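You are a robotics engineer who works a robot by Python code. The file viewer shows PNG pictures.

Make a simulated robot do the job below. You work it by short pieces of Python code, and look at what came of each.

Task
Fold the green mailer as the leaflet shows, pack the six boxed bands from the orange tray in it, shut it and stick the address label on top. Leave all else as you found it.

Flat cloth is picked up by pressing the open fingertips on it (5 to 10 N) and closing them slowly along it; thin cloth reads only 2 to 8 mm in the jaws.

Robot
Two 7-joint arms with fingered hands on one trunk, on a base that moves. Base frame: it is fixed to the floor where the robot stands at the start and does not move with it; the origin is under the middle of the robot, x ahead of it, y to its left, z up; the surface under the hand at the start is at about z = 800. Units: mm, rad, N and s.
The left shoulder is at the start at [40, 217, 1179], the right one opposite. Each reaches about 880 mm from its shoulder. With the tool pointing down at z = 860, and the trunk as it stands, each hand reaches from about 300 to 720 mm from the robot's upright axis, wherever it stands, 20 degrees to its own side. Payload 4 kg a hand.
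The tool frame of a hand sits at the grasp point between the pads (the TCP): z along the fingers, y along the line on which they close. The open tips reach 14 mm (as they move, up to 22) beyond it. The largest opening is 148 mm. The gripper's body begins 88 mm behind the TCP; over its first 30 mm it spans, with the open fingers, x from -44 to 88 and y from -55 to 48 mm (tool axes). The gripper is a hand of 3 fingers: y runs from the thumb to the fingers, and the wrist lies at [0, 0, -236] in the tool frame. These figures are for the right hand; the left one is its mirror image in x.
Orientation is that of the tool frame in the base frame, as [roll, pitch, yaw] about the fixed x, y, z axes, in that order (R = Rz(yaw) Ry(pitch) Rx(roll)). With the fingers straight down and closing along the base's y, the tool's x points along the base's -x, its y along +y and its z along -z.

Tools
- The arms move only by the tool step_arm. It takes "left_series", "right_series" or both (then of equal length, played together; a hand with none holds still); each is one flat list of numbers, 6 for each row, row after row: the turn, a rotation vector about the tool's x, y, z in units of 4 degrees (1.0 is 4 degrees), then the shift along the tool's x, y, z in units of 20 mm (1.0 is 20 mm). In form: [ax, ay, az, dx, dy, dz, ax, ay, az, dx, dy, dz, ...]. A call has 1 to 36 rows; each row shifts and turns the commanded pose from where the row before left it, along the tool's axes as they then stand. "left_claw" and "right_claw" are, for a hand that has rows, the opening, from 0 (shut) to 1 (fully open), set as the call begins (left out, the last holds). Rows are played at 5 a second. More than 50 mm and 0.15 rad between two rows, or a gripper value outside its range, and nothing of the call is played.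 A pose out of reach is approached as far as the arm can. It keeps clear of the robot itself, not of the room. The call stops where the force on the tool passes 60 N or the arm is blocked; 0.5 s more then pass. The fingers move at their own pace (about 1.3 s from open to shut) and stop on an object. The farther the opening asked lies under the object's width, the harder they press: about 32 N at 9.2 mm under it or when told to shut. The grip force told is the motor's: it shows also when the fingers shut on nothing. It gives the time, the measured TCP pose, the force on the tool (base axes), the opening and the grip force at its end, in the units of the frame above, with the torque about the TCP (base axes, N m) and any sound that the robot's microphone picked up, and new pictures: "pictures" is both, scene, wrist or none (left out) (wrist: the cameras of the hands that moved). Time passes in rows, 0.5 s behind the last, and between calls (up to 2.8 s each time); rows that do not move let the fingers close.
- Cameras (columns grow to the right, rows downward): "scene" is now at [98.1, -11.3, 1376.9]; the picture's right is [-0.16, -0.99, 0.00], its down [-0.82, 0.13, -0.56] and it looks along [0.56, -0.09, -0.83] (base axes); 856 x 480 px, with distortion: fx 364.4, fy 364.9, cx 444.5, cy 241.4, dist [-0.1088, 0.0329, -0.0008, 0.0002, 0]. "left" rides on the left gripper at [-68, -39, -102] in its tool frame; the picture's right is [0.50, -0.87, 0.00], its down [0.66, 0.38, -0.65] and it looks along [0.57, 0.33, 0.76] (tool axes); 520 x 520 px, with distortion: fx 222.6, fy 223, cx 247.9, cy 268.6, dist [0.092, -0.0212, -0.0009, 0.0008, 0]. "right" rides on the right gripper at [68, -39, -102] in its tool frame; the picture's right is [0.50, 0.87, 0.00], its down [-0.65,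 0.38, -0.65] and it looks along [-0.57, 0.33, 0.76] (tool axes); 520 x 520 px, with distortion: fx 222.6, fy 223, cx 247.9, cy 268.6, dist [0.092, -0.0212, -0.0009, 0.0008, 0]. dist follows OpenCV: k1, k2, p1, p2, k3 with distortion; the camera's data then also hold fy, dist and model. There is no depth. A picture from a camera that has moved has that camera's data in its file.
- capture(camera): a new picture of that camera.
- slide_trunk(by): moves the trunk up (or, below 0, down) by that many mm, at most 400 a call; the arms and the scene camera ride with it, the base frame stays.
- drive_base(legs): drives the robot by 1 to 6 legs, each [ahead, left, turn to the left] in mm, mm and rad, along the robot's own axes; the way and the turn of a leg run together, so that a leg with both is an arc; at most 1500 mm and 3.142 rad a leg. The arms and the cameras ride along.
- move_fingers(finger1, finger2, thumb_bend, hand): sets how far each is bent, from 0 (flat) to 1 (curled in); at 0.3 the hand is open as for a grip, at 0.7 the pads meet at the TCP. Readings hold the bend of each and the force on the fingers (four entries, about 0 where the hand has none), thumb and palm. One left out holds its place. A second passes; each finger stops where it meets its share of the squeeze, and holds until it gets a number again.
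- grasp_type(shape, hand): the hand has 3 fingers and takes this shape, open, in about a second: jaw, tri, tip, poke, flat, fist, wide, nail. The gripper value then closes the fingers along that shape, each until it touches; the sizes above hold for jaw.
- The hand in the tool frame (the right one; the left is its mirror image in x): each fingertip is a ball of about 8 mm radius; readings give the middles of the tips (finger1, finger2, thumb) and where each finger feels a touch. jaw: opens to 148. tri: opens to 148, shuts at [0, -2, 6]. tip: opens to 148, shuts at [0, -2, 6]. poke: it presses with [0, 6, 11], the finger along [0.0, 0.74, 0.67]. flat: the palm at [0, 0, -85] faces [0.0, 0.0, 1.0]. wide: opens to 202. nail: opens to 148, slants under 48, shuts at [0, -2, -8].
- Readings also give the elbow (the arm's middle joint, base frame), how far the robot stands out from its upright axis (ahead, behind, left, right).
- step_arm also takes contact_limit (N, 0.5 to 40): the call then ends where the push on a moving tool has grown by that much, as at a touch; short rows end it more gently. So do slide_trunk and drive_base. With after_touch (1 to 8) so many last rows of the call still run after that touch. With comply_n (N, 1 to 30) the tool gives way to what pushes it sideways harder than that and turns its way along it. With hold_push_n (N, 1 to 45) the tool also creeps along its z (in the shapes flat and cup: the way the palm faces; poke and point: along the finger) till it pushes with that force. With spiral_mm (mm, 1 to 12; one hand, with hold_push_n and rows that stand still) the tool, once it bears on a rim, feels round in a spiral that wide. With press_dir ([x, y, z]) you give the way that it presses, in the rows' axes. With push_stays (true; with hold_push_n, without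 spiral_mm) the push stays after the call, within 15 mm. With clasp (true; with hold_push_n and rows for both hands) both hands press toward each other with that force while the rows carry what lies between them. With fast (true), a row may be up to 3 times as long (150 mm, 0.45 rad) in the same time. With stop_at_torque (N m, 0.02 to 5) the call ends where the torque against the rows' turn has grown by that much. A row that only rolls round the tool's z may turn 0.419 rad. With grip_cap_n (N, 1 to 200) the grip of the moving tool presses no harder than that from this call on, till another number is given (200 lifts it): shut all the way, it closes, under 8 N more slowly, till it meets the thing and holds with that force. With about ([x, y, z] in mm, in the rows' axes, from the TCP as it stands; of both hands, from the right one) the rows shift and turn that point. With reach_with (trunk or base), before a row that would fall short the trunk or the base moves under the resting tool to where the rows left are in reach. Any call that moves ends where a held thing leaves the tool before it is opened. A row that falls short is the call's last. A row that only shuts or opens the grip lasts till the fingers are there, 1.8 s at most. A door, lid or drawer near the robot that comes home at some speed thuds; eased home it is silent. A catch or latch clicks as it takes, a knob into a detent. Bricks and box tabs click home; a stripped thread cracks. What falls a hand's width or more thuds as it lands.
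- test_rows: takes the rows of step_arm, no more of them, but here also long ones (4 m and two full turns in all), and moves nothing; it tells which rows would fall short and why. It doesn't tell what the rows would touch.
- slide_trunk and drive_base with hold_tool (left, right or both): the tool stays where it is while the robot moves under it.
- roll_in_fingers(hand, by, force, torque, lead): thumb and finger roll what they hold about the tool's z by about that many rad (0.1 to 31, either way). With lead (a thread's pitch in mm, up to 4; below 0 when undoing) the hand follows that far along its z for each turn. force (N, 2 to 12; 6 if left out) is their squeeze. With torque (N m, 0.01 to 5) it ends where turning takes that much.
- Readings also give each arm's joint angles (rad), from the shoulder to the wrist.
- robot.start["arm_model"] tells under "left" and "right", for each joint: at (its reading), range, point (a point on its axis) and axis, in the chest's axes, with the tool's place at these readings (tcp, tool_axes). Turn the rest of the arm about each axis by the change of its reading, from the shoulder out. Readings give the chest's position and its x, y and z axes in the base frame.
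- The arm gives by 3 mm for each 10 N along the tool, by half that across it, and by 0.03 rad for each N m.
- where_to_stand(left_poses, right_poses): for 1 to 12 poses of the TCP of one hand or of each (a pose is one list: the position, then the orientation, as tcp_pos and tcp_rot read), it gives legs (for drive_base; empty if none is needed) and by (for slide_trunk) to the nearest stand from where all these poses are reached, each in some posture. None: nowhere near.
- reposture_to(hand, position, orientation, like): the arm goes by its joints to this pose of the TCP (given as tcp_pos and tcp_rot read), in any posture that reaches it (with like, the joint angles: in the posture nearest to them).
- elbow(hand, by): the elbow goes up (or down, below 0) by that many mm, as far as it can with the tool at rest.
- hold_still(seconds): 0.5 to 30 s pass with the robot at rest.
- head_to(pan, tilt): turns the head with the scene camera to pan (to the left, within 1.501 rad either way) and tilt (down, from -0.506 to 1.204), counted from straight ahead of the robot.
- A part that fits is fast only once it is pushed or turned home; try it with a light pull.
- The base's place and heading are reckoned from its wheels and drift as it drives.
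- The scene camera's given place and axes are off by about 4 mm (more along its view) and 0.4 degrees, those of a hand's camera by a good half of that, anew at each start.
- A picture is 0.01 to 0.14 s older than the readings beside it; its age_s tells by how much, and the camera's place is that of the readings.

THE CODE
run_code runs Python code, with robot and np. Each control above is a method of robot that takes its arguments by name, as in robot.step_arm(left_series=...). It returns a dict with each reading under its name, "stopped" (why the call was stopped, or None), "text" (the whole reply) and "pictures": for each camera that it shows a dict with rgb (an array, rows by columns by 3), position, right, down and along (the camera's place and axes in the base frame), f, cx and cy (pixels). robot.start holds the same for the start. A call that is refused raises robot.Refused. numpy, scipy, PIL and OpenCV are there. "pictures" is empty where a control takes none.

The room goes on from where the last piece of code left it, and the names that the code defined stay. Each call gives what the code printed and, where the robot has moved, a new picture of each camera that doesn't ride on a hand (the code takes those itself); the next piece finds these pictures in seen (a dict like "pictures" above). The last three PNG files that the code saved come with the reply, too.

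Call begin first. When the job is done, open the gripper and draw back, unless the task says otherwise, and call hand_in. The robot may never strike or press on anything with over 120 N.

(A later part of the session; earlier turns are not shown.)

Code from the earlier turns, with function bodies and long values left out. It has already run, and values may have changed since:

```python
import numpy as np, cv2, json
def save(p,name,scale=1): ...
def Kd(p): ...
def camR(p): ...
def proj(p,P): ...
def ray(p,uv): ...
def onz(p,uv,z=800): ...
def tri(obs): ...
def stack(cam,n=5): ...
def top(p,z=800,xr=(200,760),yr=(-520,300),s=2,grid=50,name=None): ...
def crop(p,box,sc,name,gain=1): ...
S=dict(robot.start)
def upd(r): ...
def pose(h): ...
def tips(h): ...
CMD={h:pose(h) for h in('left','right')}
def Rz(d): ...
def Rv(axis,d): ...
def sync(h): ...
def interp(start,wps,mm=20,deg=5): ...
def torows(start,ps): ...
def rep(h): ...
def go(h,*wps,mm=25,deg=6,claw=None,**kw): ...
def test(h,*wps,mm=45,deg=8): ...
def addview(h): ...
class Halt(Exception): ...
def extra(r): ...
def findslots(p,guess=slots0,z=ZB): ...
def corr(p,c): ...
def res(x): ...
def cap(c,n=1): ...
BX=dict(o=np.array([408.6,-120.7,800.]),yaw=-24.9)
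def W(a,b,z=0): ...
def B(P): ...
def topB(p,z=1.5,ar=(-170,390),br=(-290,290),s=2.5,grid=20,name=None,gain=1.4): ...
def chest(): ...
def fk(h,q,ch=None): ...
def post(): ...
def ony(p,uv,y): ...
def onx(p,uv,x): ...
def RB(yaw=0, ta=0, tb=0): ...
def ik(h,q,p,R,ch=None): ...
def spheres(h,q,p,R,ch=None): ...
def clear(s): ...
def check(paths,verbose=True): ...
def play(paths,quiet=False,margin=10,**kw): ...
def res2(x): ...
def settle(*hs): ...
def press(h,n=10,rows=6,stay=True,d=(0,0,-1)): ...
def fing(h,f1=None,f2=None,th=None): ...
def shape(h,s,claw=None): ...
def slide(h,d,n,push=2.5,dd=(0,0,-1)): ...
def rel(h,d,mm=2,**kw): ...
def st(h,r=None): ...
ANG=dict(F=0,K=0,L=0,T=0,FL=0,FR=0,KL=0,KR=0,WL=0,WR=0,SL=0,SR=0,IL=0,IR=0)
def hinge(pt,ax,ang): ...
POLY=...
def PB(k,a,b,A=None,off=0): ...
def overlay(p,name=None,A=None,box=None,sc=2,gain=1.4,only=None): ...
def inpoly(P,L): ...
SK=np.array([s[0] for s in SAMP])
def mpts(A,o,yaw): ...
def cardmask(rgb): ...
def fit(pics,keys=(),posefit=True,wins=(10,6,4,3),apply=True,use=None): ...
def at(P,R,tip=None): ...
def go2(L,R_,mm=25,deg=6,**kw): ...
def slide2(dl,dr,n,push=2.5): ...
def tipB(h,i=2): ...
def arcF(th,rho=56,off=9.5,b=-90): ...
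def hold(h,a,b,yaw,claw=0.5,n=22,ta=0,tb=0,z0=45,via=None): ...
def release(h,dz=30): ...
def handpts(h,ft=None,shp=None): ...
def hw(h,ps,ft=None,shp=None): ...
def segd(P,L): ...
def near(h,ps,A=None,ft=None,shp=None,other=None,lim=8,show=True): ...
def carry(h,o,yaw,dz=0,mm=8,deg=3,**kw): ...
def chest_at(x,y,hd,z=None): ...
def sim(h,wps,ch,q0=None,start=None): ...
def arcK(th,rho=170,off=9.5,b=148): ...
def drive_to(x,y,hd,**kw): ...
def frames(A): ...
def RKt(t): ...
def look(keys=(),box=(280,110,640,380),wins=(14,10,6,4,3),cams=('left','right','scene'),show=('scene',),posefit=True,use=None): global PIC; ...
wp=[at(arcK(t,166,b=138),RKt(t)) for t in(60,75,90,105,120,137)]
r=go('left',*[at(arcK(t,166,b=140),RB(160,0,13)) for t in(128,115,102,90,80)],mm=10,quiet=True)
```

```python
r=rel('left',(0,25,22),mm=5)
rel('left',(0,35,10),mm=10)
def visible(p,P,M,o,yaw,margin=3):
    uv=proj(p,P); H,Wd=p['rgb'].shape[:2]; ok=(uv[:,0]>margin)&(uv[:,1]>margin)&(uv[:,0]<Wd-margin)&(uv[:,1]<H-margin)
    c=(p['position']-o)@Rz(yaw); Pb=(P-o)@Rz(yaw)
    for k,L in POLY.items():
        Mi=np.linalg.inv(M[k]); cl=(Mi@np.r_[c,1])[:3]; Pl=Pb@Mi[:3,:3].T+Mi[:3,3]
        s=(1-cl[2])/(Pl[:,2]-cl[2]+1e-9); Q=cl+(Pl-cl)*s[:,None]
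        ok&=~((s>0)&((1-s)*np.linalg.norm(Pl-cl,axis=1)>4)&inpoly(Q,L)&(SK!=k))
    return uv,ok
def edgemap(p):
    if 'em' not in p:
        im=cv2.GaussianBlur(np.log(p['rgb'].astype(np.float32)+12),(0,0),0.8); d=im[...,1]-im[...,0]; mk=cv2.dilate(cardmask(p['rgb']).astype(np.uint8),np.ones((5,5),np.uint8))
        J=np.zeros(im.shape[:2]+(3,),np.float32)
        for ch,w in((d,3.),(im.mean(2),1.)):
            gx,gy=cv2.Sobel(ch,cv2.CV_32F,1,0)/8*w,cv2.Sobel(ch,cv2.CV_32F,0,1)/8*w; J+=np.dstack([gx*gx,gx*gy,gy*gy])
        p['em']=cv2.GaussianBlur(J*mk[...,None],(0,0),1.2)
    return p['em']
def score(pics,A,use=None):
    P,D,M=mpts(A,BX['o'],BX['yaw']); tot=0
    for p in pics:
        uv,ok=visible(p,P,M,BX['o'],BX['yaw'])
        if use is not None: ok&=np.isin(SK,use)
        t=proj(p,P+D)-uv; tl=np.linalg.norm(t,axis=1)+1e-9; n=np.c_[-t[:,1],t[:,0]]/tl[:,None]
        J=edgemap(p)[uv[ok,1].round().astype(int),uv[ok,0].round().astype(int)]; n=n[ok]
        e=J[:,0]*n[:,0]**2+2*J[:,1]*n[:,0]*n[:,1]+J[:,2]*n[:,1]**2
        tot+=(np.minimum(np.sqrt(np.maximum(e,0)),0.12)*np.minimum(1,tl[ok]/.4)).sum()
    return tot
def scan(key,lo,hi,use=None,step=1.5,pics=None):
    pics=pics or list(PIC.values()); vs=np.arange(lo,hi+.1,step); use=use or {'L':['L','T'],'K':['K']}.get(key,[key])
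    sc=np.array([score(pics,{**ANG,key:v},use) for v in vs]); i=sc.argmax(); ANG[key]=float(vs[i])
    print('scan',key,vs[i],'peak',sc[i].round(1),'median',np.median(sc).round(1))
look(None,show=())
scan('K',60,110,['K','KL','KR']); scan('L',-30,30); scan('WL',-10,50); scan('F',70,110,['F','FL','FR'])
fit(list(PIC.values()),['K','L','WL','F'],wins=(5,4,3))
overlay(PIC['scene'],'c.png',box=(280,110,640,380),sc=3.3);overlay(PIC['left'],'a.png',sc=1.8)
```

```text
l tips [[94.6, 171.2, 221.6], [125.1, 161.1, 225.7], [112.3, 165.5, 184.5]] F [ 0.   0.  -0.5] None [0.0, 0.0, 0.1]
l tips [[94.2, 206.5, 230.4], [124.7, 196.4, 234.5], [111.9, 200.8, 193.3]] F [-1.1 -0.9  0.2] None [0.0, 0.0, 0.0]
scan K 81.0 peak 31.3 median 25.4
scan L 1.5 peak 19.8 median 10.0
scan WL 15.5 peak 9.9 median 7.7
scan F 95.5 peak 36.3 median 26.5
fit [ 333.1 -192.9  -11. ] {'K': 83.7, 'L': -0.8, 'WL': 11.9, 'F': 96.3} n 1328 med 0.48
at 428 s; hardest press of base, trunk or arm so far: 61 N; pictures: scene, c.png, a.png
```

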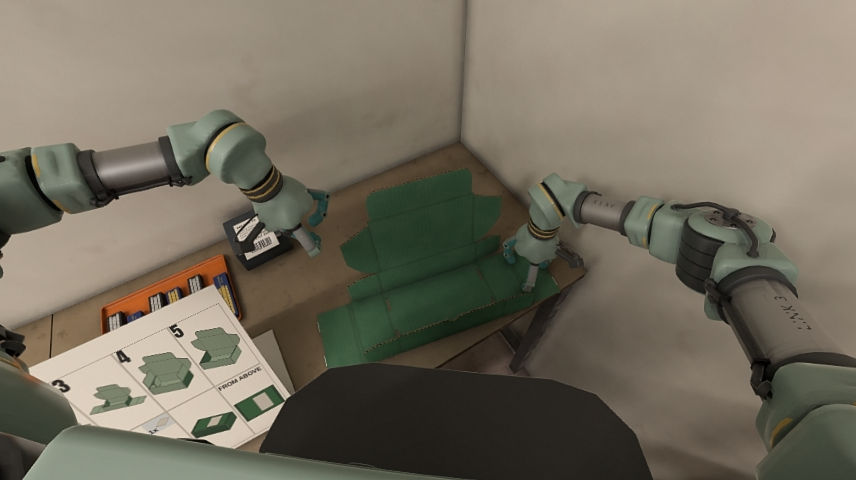

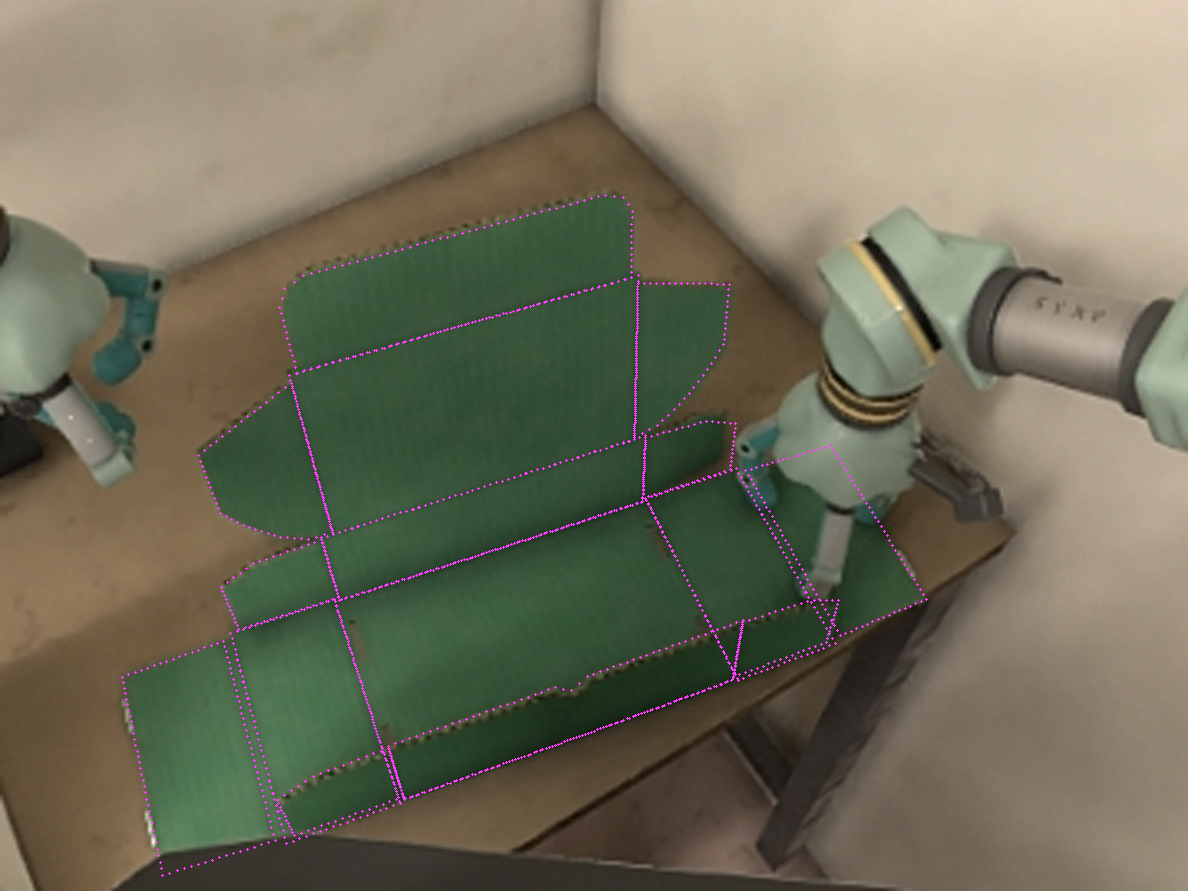

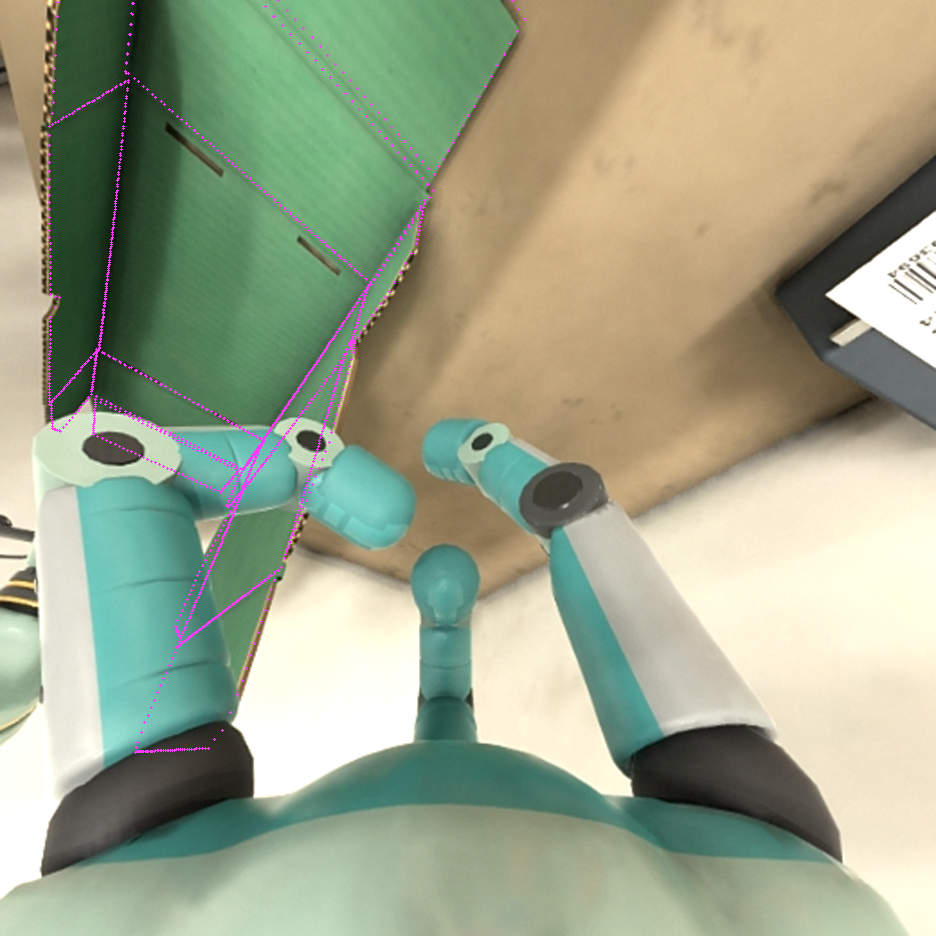

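```python
settle('left')
RK2=RB(165,0,13)
r=go('left',at(arcK(78,176,b=180),RK2),at(arcK(78,175,b=136),RK2),mm=8,quiet=True); st('left',r)
for ts in[(88,98),(108,118),(127,135),(140,144)]:
    r=go('left',*[at(arcK(t,np.interp(t,[90,140],[174,163]),b=136),RK2) for t in ts],mm=8,quiet=True); st('left',r)
    if np.linalg.norm(S['left_ft_force'])>8: raise Halt('force')
for i in range(2): r=upd(robot.hold_still(seconds=4)); st('left',r)
r=go('left',*[at(arcK(t,rho,b=138),RK2) for t,rho in((130,168),(115,176),(102,184),(90,196),(84,215))],at(arcK(84,225,b=200),RK2),mm=10,quiet=True); st('left',r)
look(None,show=())
scan('K',70,110,['K','KL','KR']); scan('L',-30,30); scan('WL',-10,50); scan('KR',-30,10); scan('WR',-20,20)
fit(list(PIC.values()),['K','L','WL','F','KR','WR'],wins=(5,4,3))
overlay(PIC['scene'],'c.png',box=(280,110,640,380),sc=3.3)
```

```text
l tips [[102.5, 142.3, 209.4], [134.2, 134.3, 211.5], [120.3, 137.6, 170.6]] F [0.1 0.8 0.9] [[-24.8, 14.3, -20.8], None, None] [1.4, 0.0, 0.0]
l tips [[41.7, 140.1, 211.8], [72.7, 134.3, 214.8], [58.9, 137.6, 173.8]] F [ 0.7 -0.9 -0.1] None [0.1, 0.1, 0.2]
l tips [[-14.7, 138.5, 191.9], [16.4, 132.7, 194.7], [2.4, 136.1, 153.8]] F [ 1.1  0.  -0.4] [None, None, [-4.0, 0.9, 15.2]] [0.0, 0.0, 0.5]
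l tips [[-51.9, 141.2, 163.2], [-20.8, 135.5, 166.0], [-34.8, 138.8, 125.1]] F [2.2 0.7 0.5] [None, None, [-5.1, 0.3, 15.3]] [0.0, 0.1, 1.4]
l tips [[-70.0, 139.3, 143.2], [-39.0, 133.6, 146.0], [-52.9, 136.9, 105.1]] F [0.8 1.2 1.4] [None, None, [-4.6, 1.1, 15.3]] [0.0, 0.0, 1.9]
l tips [[-69.7, 139.0, 143.1], [-38.6, 133.3, 145.9], [-52.6, 136.6, 105.0]] F [0.1 0.7 0.6] [None, None, [-5.0, 0.9, 15.6]] [0.0, 0.1, 1.0]
l tips [[-70.1, 139.0, 143.2], [-39.0, 133.3, 146.0], [-53.0, 136.6, 105.1]] F [-0.1  1.5  1.3] [None, None, [-4.5, 1.1, 15.3]] [0.0, 0.0, 1.3]
l tips [[88.9, 204.7, 261.4], [120.0, 199.0, 264.2], [106.0, 202.3, 223.3]] F [-0.4 -0.1 -0.3] None [0.0, 0.0, 0.0]
scan K 89.5 peak 40.6 median 34.8
scan L 30.0 peak 25.9 median 10.8
scan WL 39.5 peak 5.7 median 2.7
scan KR -3.0 peak 8.0 median 6.0
scan WR 14.5 peak 6.5 median 4.5
fit [ 333.2 -192.9  -10.9] {'K': 92.7, 'L': 26.9, 'WL': 26.8, 'F': 96.1, 'KR': -2.8, 'WR': 9.7} n 1405 med 0.5
at 453 s; hardest press of base, trunk or arm so far: 61 N; pictures: scene, c.png
```

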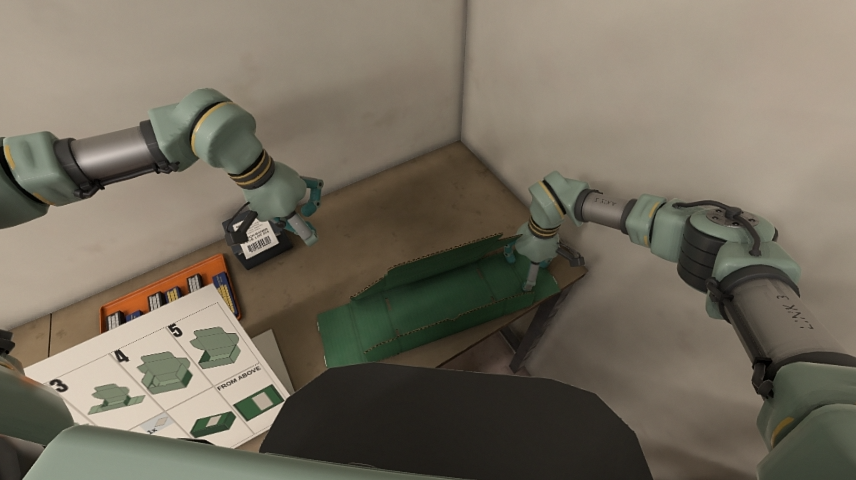

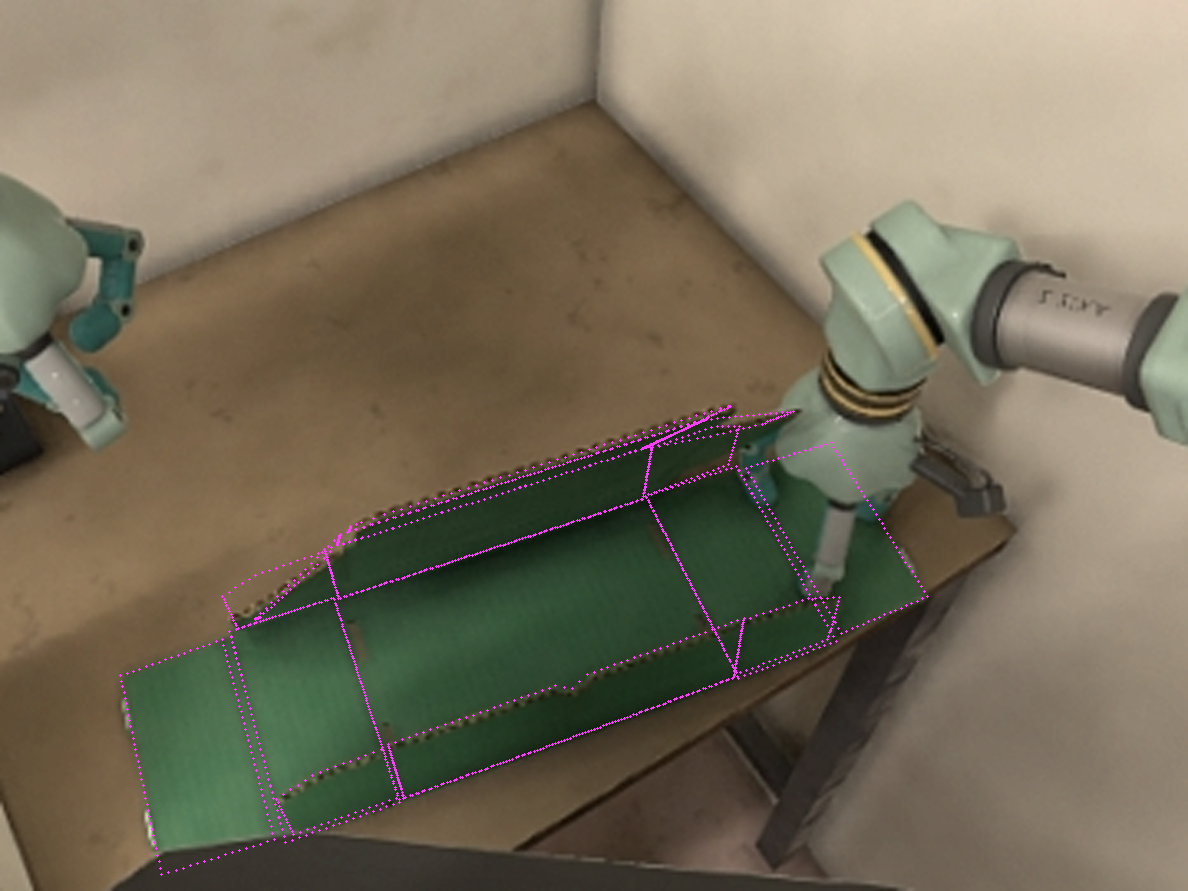

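```python
go('left',(W(60,260,150),RB(150,0,20)),mm=15)
ANG.update(WR=0,WL=15,KR=0)
look(None,show=())
best=max(((score(list(PIC.values()),{**ANG,'K':k,'L':t-k},['K','KL','KR','L','T','WR']),k,t) for k in range(86,126,2) for t in range(112,126,2))); print(best)
ANG.update(K=best[1],L=best[2]-best[1]); scan('WL',-10,50)
fit(list(PIC.values()),['K','L','WL','F','KR','WR'],wins=(5,4,3))
overlay(PIC['left'],'a.png',sc=2);overlay(PIC['right'],'b.png',sc=2)
```

```text
clear: {'lleaf': (-2, 4)}
Traceback (most recent call last):
  File "code56", line 2, in <module>
    go('left',(W(60,260,150),RB(150,0,20)),mm=15)
    ~~^^^^^^^^^^^^^^^^^^^^^^^^^^^^^^^^^^^^^^^^^^^
  File "code6", line 47, in go
    return play({h:interp(CMD[h],wps,mm,deg)},**kw)
  File "code17", line 55, in play
    if bad: raise Halt(f'predicted clearance {bad}')
            ^^^^^^^^^^^^^^^^^^^^^^^^^^^^^^^^^^^^^^^^
Halt: predicted clearance {'lleaf': (-2, 4)}
at 453 s; hardest press of base, trunk or arm so far: 61 N; pictures: none, as the robot has not moved
```

```python
ANG.update(WR=0,WL=15,KR=0)
look(None,show=())
best=max(((score(list(PIC.values()),{**ANG,'K':k,'L':t-k},['K','KL','KR','L','T','WR']),k,t) for k in range(86,126,2) for t in range(112,126,2))); print(best)
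ANG.update(K=best[1],L=best[2]-best[1]); scan('WL',-10,50)
fit(list(PIC.values()),['K','L','WL','F','KR','WR'],wins=(5,4,3))
overlay(PIC['left'],'a.png',sc=2);overlay(PIC['right'],'b.png',sc=2)
```

```text
(np.float64(75.33139142172114), 94, 120)
scan WL 29.0 peak 6.0 median 4.5
fit [ 333.3 -193.   -10.9] {'K': 92.9, 'L': 26.7, 'WL': 26.8, 'F': 96.1, 'KR': 0.9, 'WR': 369.5} n 1415 med 0.49
at 453 s; hardest press of base, trunk or arm so far: 61 N; pictures: a.png, b.png
```

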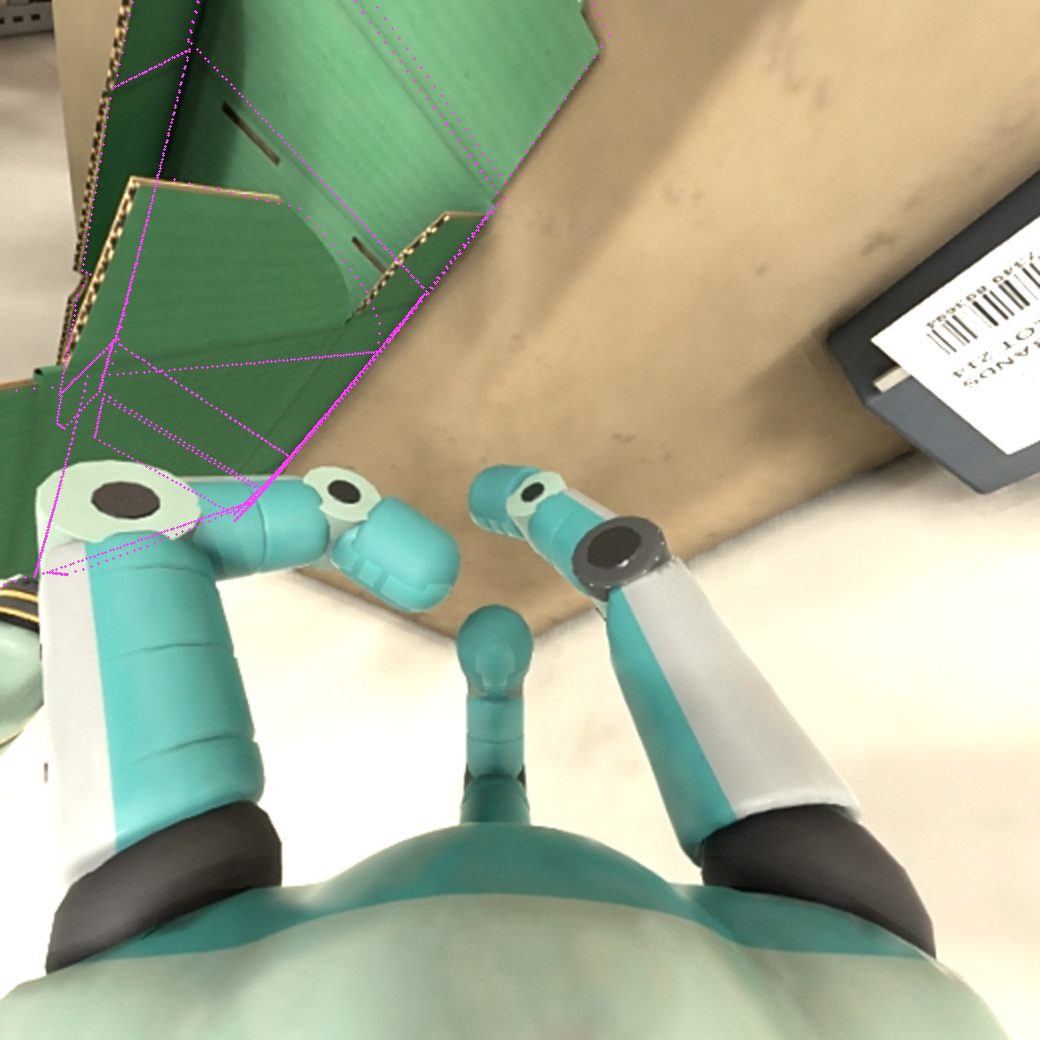

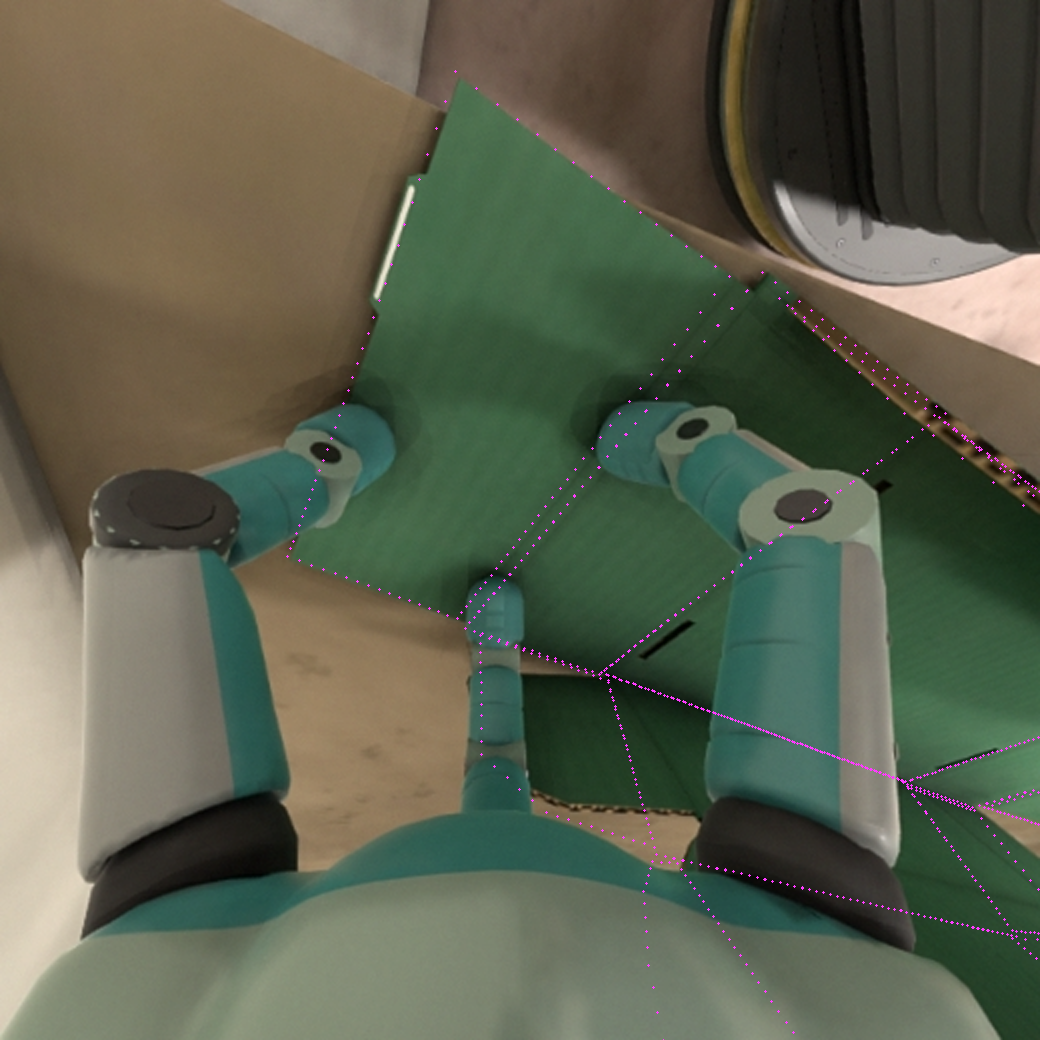

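```python
st('right'); sync('right')
rel('right',(0,-6,14),mm=3)
rel('right',(0,-14,12),mm=4)
settle('right')
ANG.update(K=100,L=5,WR=0,WL=20,KR=-15)
look(None,show=())
best=max(((score(list(PIC.values()),{**ANG,'K':k,'L':l},['K','KL','L','T','WR']),k,k+l) for k in range(80,122,2) for l in range(-6,16,2))); print(best)
ANG.update(K=best[1],L=best[2]-best[1]); scan('WL',-10,50); scan('KR',-50,10)
fit(list(PIC.values()),['K','L','WL','F','KR'],wins=(5,4,3))
overlay(PIC['left'],'a.png',sc=1.8);overlay(PIC['right'],'b.png',sc=1.8)
```

```text
r tips [[-33.7, -192.9, 12.0], [38.9, -194.5, 11.4], [2.1, -256.3, 11.3]] F [ 0.3 -0.1 25.4]  [13.5, 5.6, 6.7]
r tips [[-36.0, -198.3, 11.2], [35.7, -199.8, 12.2], [-0.3, -261.5, 11.7]] F [-0.3 -0.4  0.2] None [0.0, 0.2, 0.0]
r tips [[-35.7, -213.0, 23.7], [37.0, -214.4, 24.4], [-0.1, -276.2, 24.3]] F [-0.6  0.1 -0.5] None [0.0, 0.0, 0.0]
(np.float64(54.49467607404516), 114, 110)
scan WL 17.0 peak 6.3 median 3.7
scan KR 4.0 peak 9.4 median 6.4
fit [ 333.5 -192.4  -11. ] {'K': 116.8, 'L': -8.6, 'WL': 16.4, 'F': 96.2, 'KR': 1.9} n 1375 med 0.49
at 457 s; hardest press of base, trunk or arm so far: 61 N; pictures: scene, a.png, b.png
```

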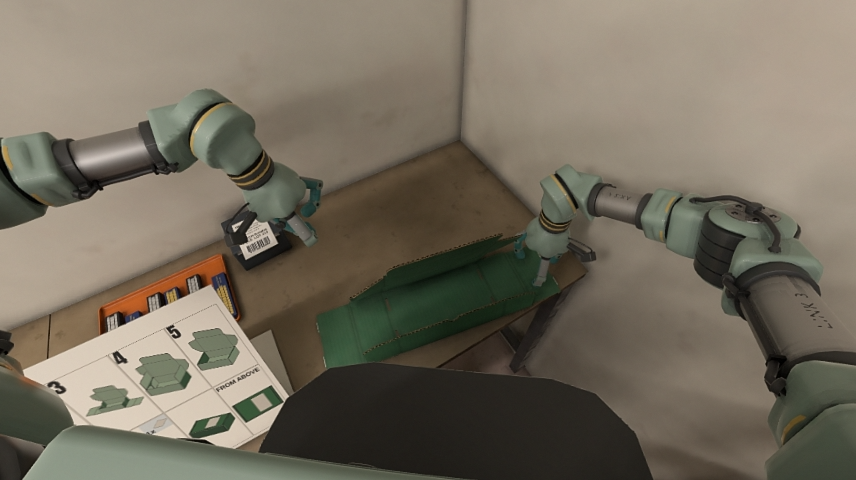

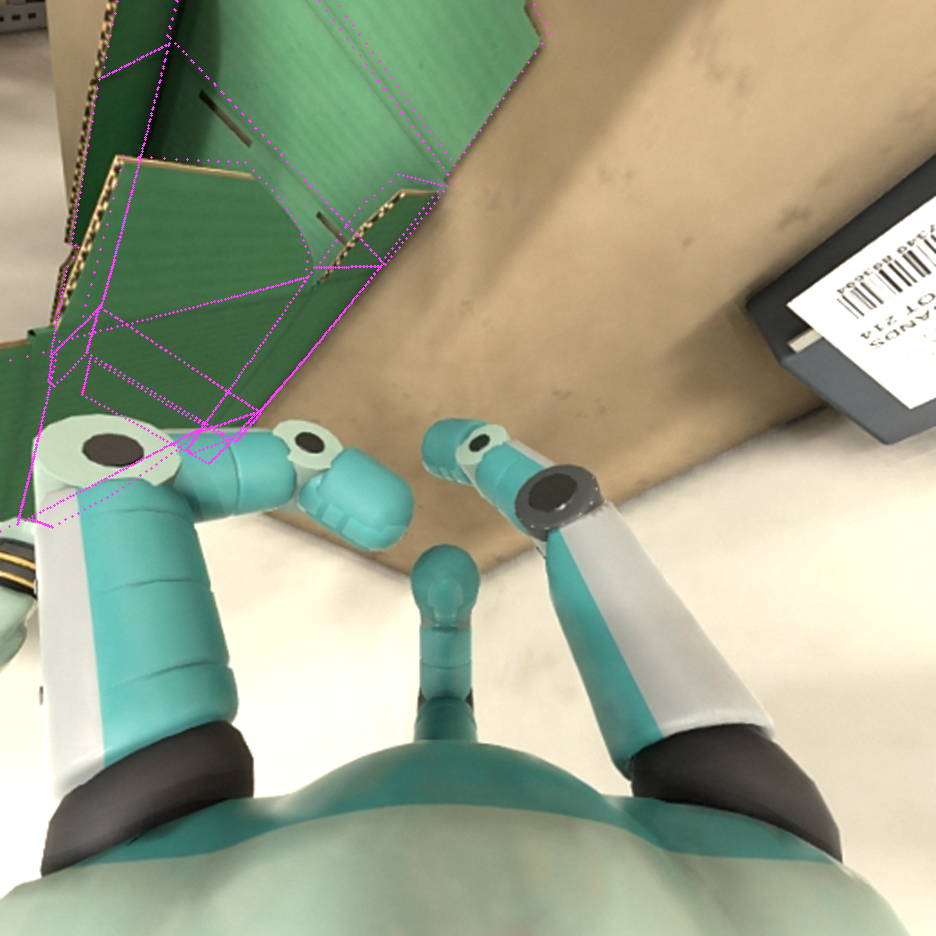

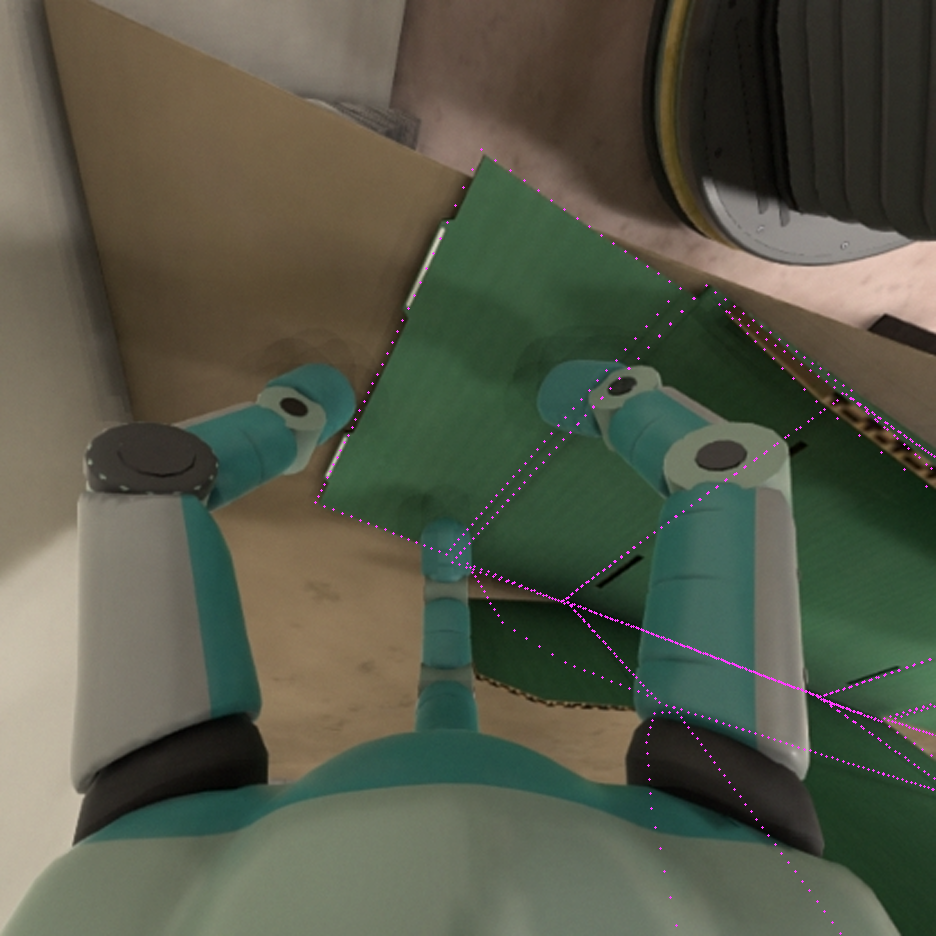

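```python
ANG.update(K=110,L=1,WL=22,KR=-25,WR=0)
hold('right',-5,-222,0,claw=0.36,n=20,z0=35)
RK2=RB(165,0,13)
wp=[at(arcK(100,215,b=200),RK2),at(arcK(112,180,off=-40,b=195),RK2),at(arcK(112,180,off=-40,b=138),RK2)]
for w in wp: near('left',w)
r=go('left',*wp,mm=15,quiet=True); st('left',r)
for t,off in((108,-25),(98,-18),(90,-14),(82,-12)):
    r=go('left',at(arcK(t,180,off=off,b=138),RK2),mm=8,quiet=True); st('left',r)
r=go('left',at(arcK(95,180,off=-30,b=138),RK2),at(arcK(100,180,off=-30,b=190),RK2),mm=10,quiet=True)
ANG.update(K=92,L=0)
look(None,show=())
best=max(((score(list(PIC.values()),{**ANG,'K':k,'L':l},['K','KL','L','T','WR']),k,l) for k in range(80,116,2) for l in range(-10,10,2))); print(best)
ANG.update(K=best[1],L=best[2]); scan('WL',-10,50); scan('KR',-50,10)
fit(list(PIC.values()),['K','L','WL','F','KR'],wins=(5,4,3))
overlay(PIC['left'],'a.png',sc=1.8);overlay(PIC['scene'],'c.png',box=(280,110,640,380),sc=3.3)
```

```text
>> stopped in row 7 (right hand): the force on the tool changed by as much as was asked; the commanded pose now lies on the row's line, as far along as the tool got
r t=462.6 p=[ 287.  -407.4  818.7] err=[ 0.1 -0.3 -0.2] 0.2deg F=[-3.9, 0.3, 19.8] ff=[12.3, 6.6, 0.0, 0.0, 1.3, 0.1] w=51.3 elb=[33.6, -434.7, 1174.5]
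r tips [[-35.4, -203.9, 12.7], [24.9, -203.4, 13.5], [-4.5, -255.4, 12.5]] F [-3.9 -0.4 19.8] [[30.4, 16.6, 15.1], [-29.3, 15.2, 15.1], [2.4, -36.8, 14.6]] [12.3, 6.6, 1.3]
{}
{}
{'2m-WL': -9, '2d-WL': -6, '2m-L': 2, 'tm-WL': 2, '2m-T': 7, '2T-WL': 7}
l tips [[-48.5, 141.4, 191.0], [-17.4, 135.6, 193.8], [-31.5, 139.1, 152.9]] F [ 0.5 -0.5  0.4] None [0.1, 0.1, 0.0]
l tips [[-22.7, 142.6, 202.6], [8.3, 136.8, 205.4], [-5.7, 140.3, 164.5]] F [-0.5 -0.8 -1.1] None [0.0, 0.0, 0.0]
l tips [[13.3, 142.4, 215.7], [44.4, 136.6, 218.5], [30.3, 140.0, 177.6]] F [-0.7 -0.7 -0.1] None [0.0, 0.0, 0.2]
l tips [[42.4, 141.9, 217.3], [73.5, 136.1, 220.1], [59.4, 139.6, 179.2]] F [0.2 0.1 0.3] [None, None, [7.9, -20.6, -8.6]] [0.1, 0.0, 0.3]
l tips [[69.7, 143.0, 218.4], [100.8, 137.2, 221.2], [86.7, 140.7, 180.3]] F [ 0.1 -0.6  0.4] [None, None, [7.6, -19.4, -6.8]] [0.0, 0.1, 0.4]
(np.float64(50.429303442193365), 98, -6)
scan WL 11.0 peak 8.5 median 6.7
scan KR -9.5 peak 9.8 median 7.1
fit [ 332.4 -194.5  -11. ] {'K': 96.6, 'L': -3.2, 'WL': 9.8, 'F': 96.9, 'KR': -16.8} n 1405 med 0.44
at 476 s; hardest press of base, trunk or arm so far: 61 N; pictures: scene, a.png, c.png
```

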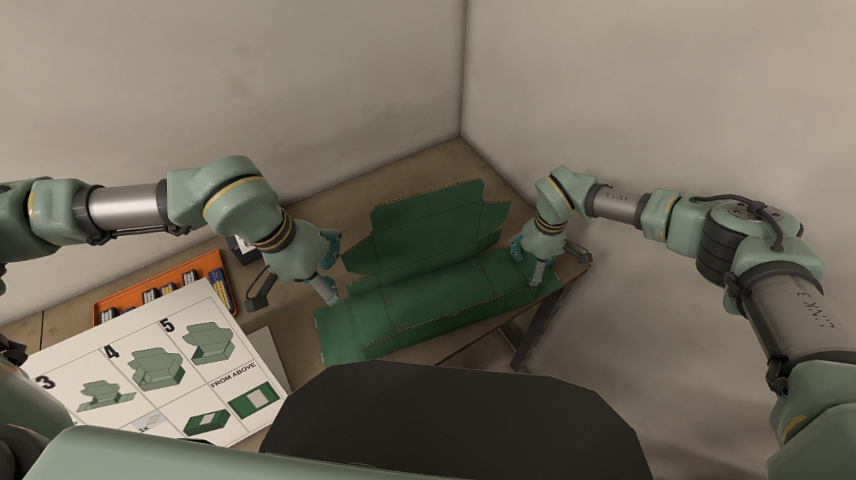

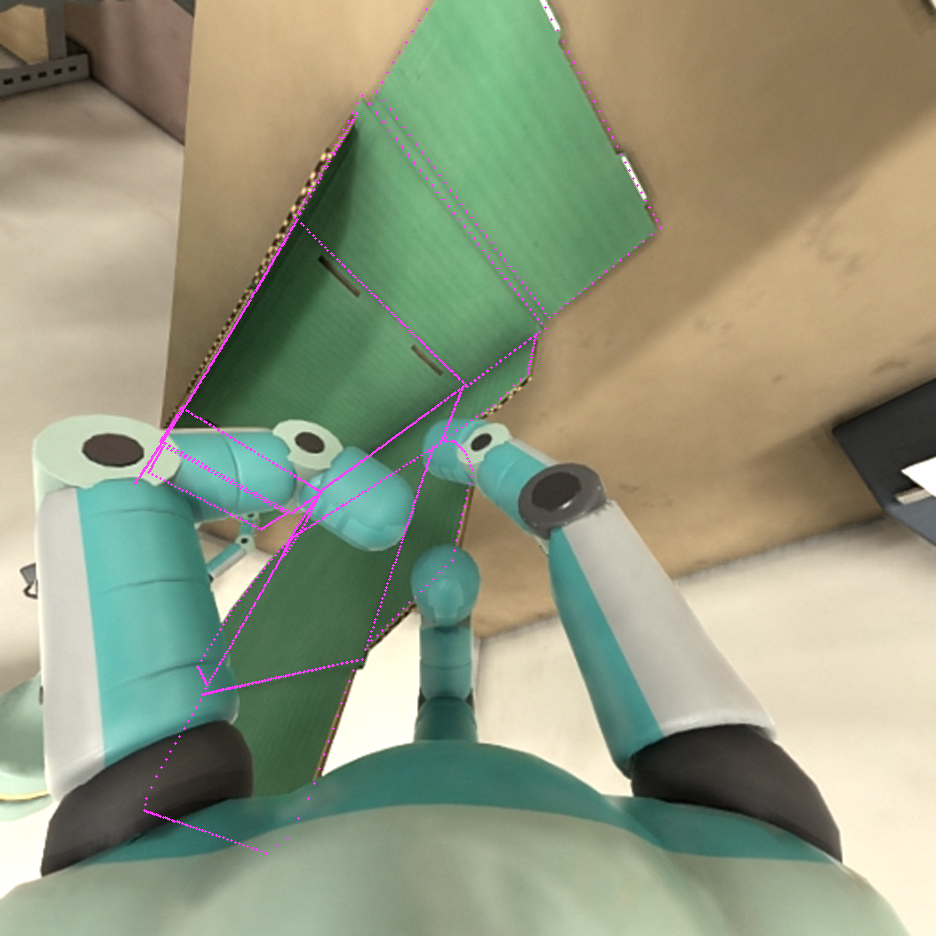

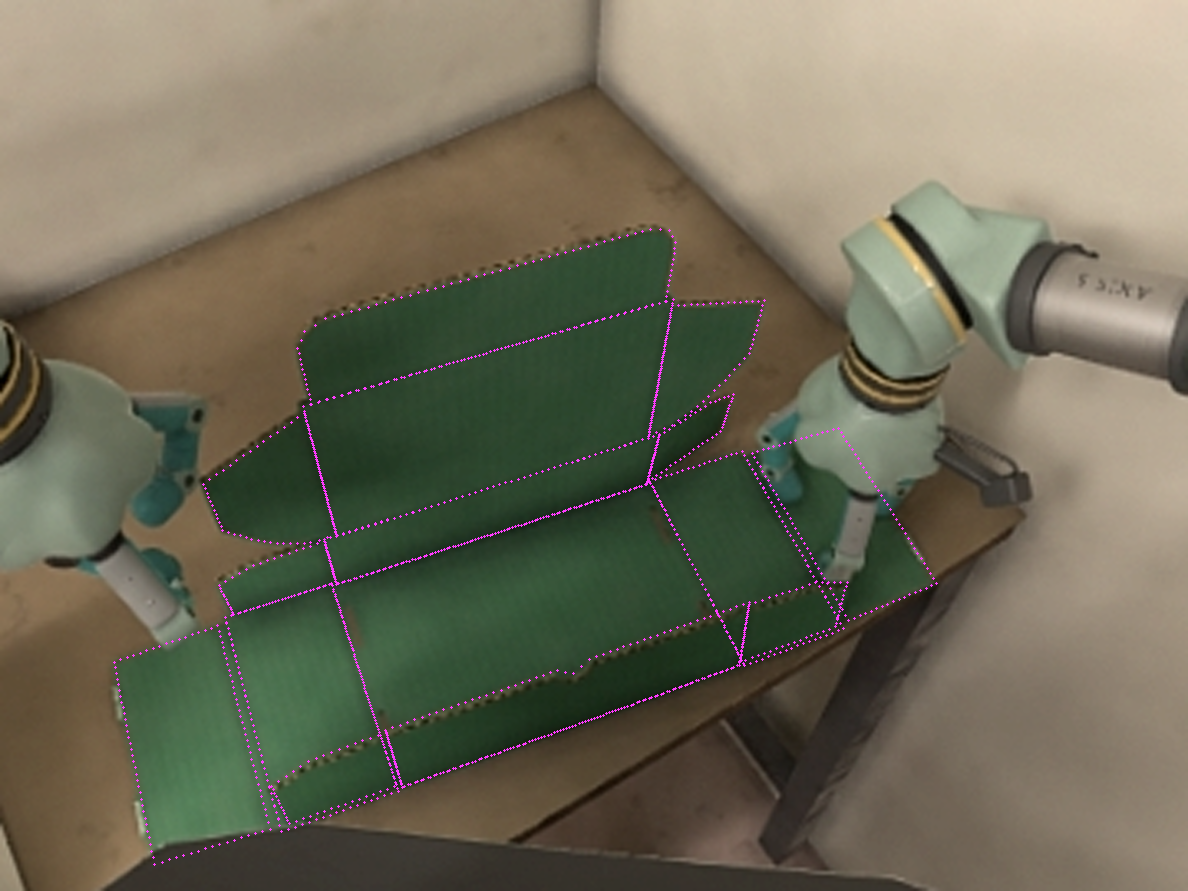

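```python
def measKL():
    look(None,show=())
    best=max(((score(list(PIC.values()),{**ANG,'K':k,'L':l},['K','KL','L','T','WR']),k,l) for k in np.arange(ANG['K']-12,ANG['K']+13,2) for l in range(-6,5,2)))
    ANG.update(K=float(best[1]),L=best[2]); scan('WL',-15,30)
    fit(list(PIC.values()),['K','L','WL','F','KR'],wins=(5,4,3))
r=go('left',at(arcK(98,180,off=-30,b=138),RK2),at(arcK(88,180,off=-14,b=138),RK2),at(arcK(80,180,off=-12,b=138),RK2),at(arcK(73,180,off=-12,b=138),RK2),mm=8,quiet=True); st('left',r)
r=go('left',at(arcK(92,180,off=-30,b=138),RK2),at(arcK(97,180,off=-30,b=185),RK2),mm=10,quiet=True)
ANG.update(K=87); measKL()
overlay(PIC['left'],'a.png',sc=1.8);overlay(PIC['scene'],'c.png',box=(280,110,640,380),sc=3.3)
```

```text
l tips [[98.2, 143.3, 212.9], [129.3, 137.6, 215.7], [115.2, 141.0, 174.8]] F [-0.5  0.7  0.8] [None, None, [8.0, -19.7, -6.8]] [0.0, 0.3, 0.7]
scan WL 12.0 peak 8.6 median 7.4
fit [ 332.4 -193.9  -11.3] {'K': 94.6, 'L': -2.8, 'WL': 10.6, 'F': 96.3, 'KR': -17.9} n 1388 med 0.51
at 483 s; hardest press of base, trunk or arm so far: 61 N; pictures: scene, a.png, c.png
```

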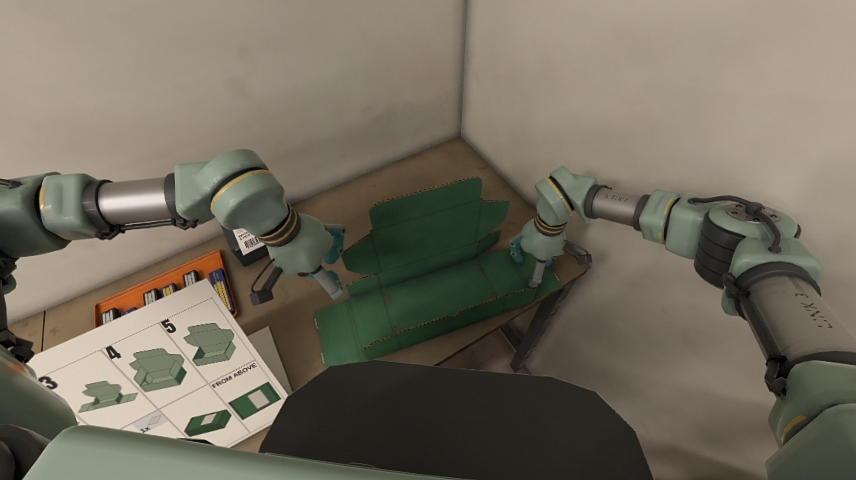

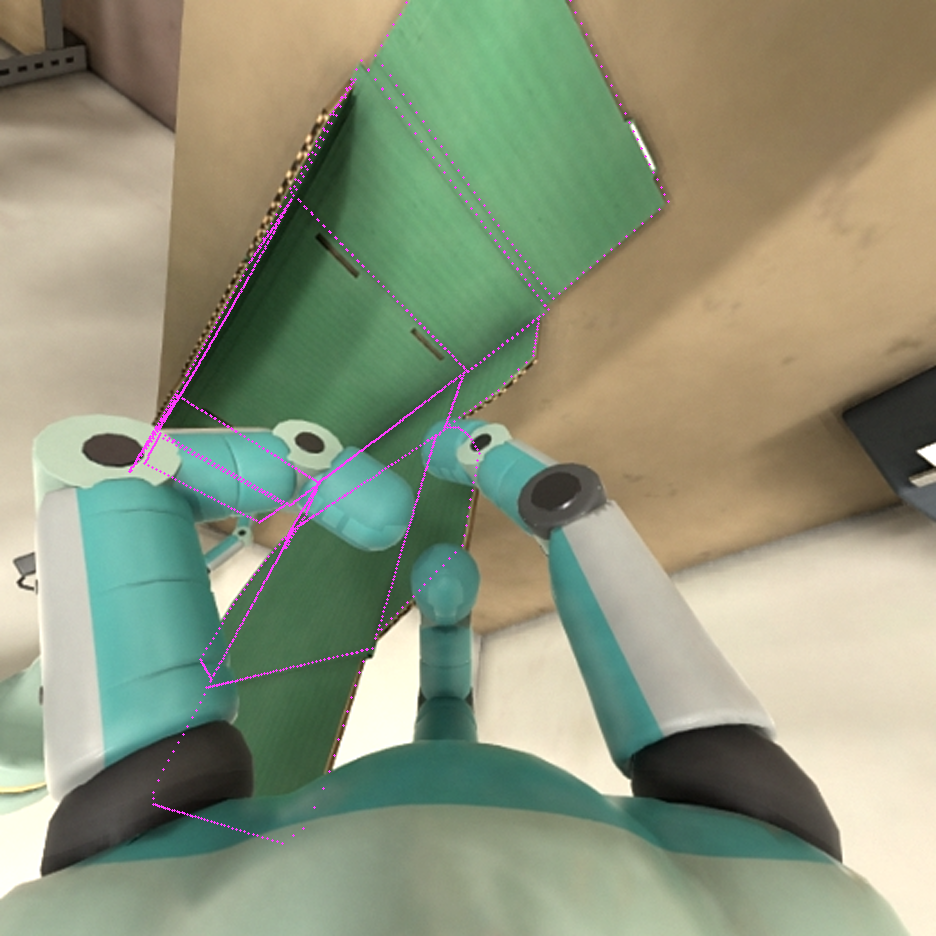

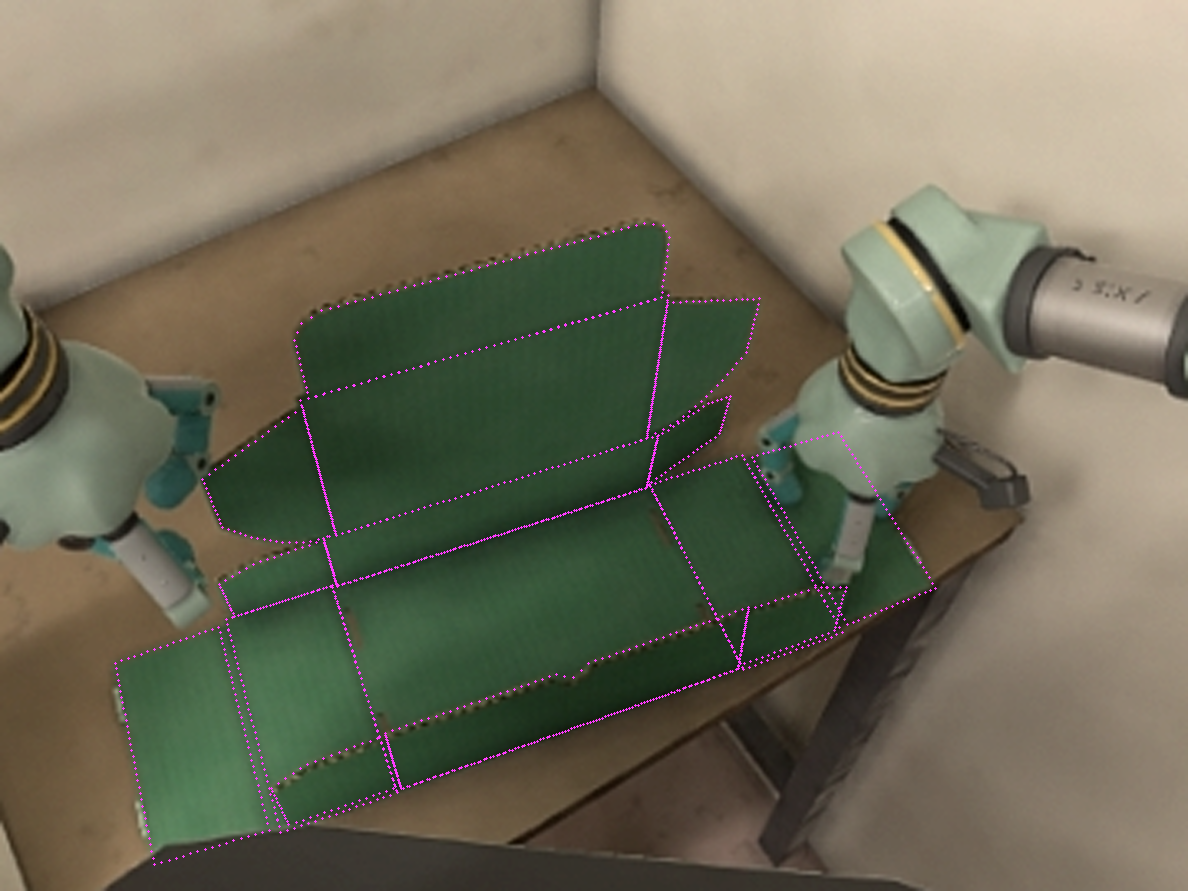

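```python
def backlid(t,hold_s):
    r=go('left',at(arcK(98,180,off=-30,b=138),RK2),at(arcK(88,180,off=-14,b=138),RK2),at(arcK(76,179,off=-12,b=138),RK2),at(arcK(t,177,off=-12,b=138),RK2),mm=8,quiet=True); st('left',r)
    if hold_s: r=upd(robot.hold_still(seconds=hold_s)); st('left',r)
    r=go('left',at(arcK(78,180,off=-16,b=138),RK2),at(arcK(92,180,off=-30,b=138),RK2),at(arcK(97,180,off=-30,b=185),RK2),mm=10,quiet=True)
    measKL()
backlid(62,2)
overlay(PIC['left'],'a.png',sc=1.8)
```

```text
l tips [[129.2, 144.0, 200.7], [161.1, 137.6, 201.7], [147.2, 141.0, 161.6]] F [-0.9  1.3  0.4] [None, [54.4, 41.4, -47.9], [5.2, -3.6, 10.4]] [0.0, 0.8, 1.6]
l tips [[129.4, 144.0, 200.7], [160.6, 137.0, 202.4], [147.4, 141.9, 163.2]] F [ 0.9 -0.2  0.5] [None, [54.2, 40.9, -48.3], [4.3, -4.9, 11.2]] [0.0, 1.0, 1.5]
scan WL 3.0 peak 8.3 median 7.3
fit [ 334.9 -194.   -11.8] {'K': 90.9, 'L': -2.4, 'WL': 4.8, 'F': 97.3, 'KR': -15.2} n 1371 med 0.42
at 494 s; hardest press of base, trunk or arm so far: 61 N; pictures: scene, a.png
```

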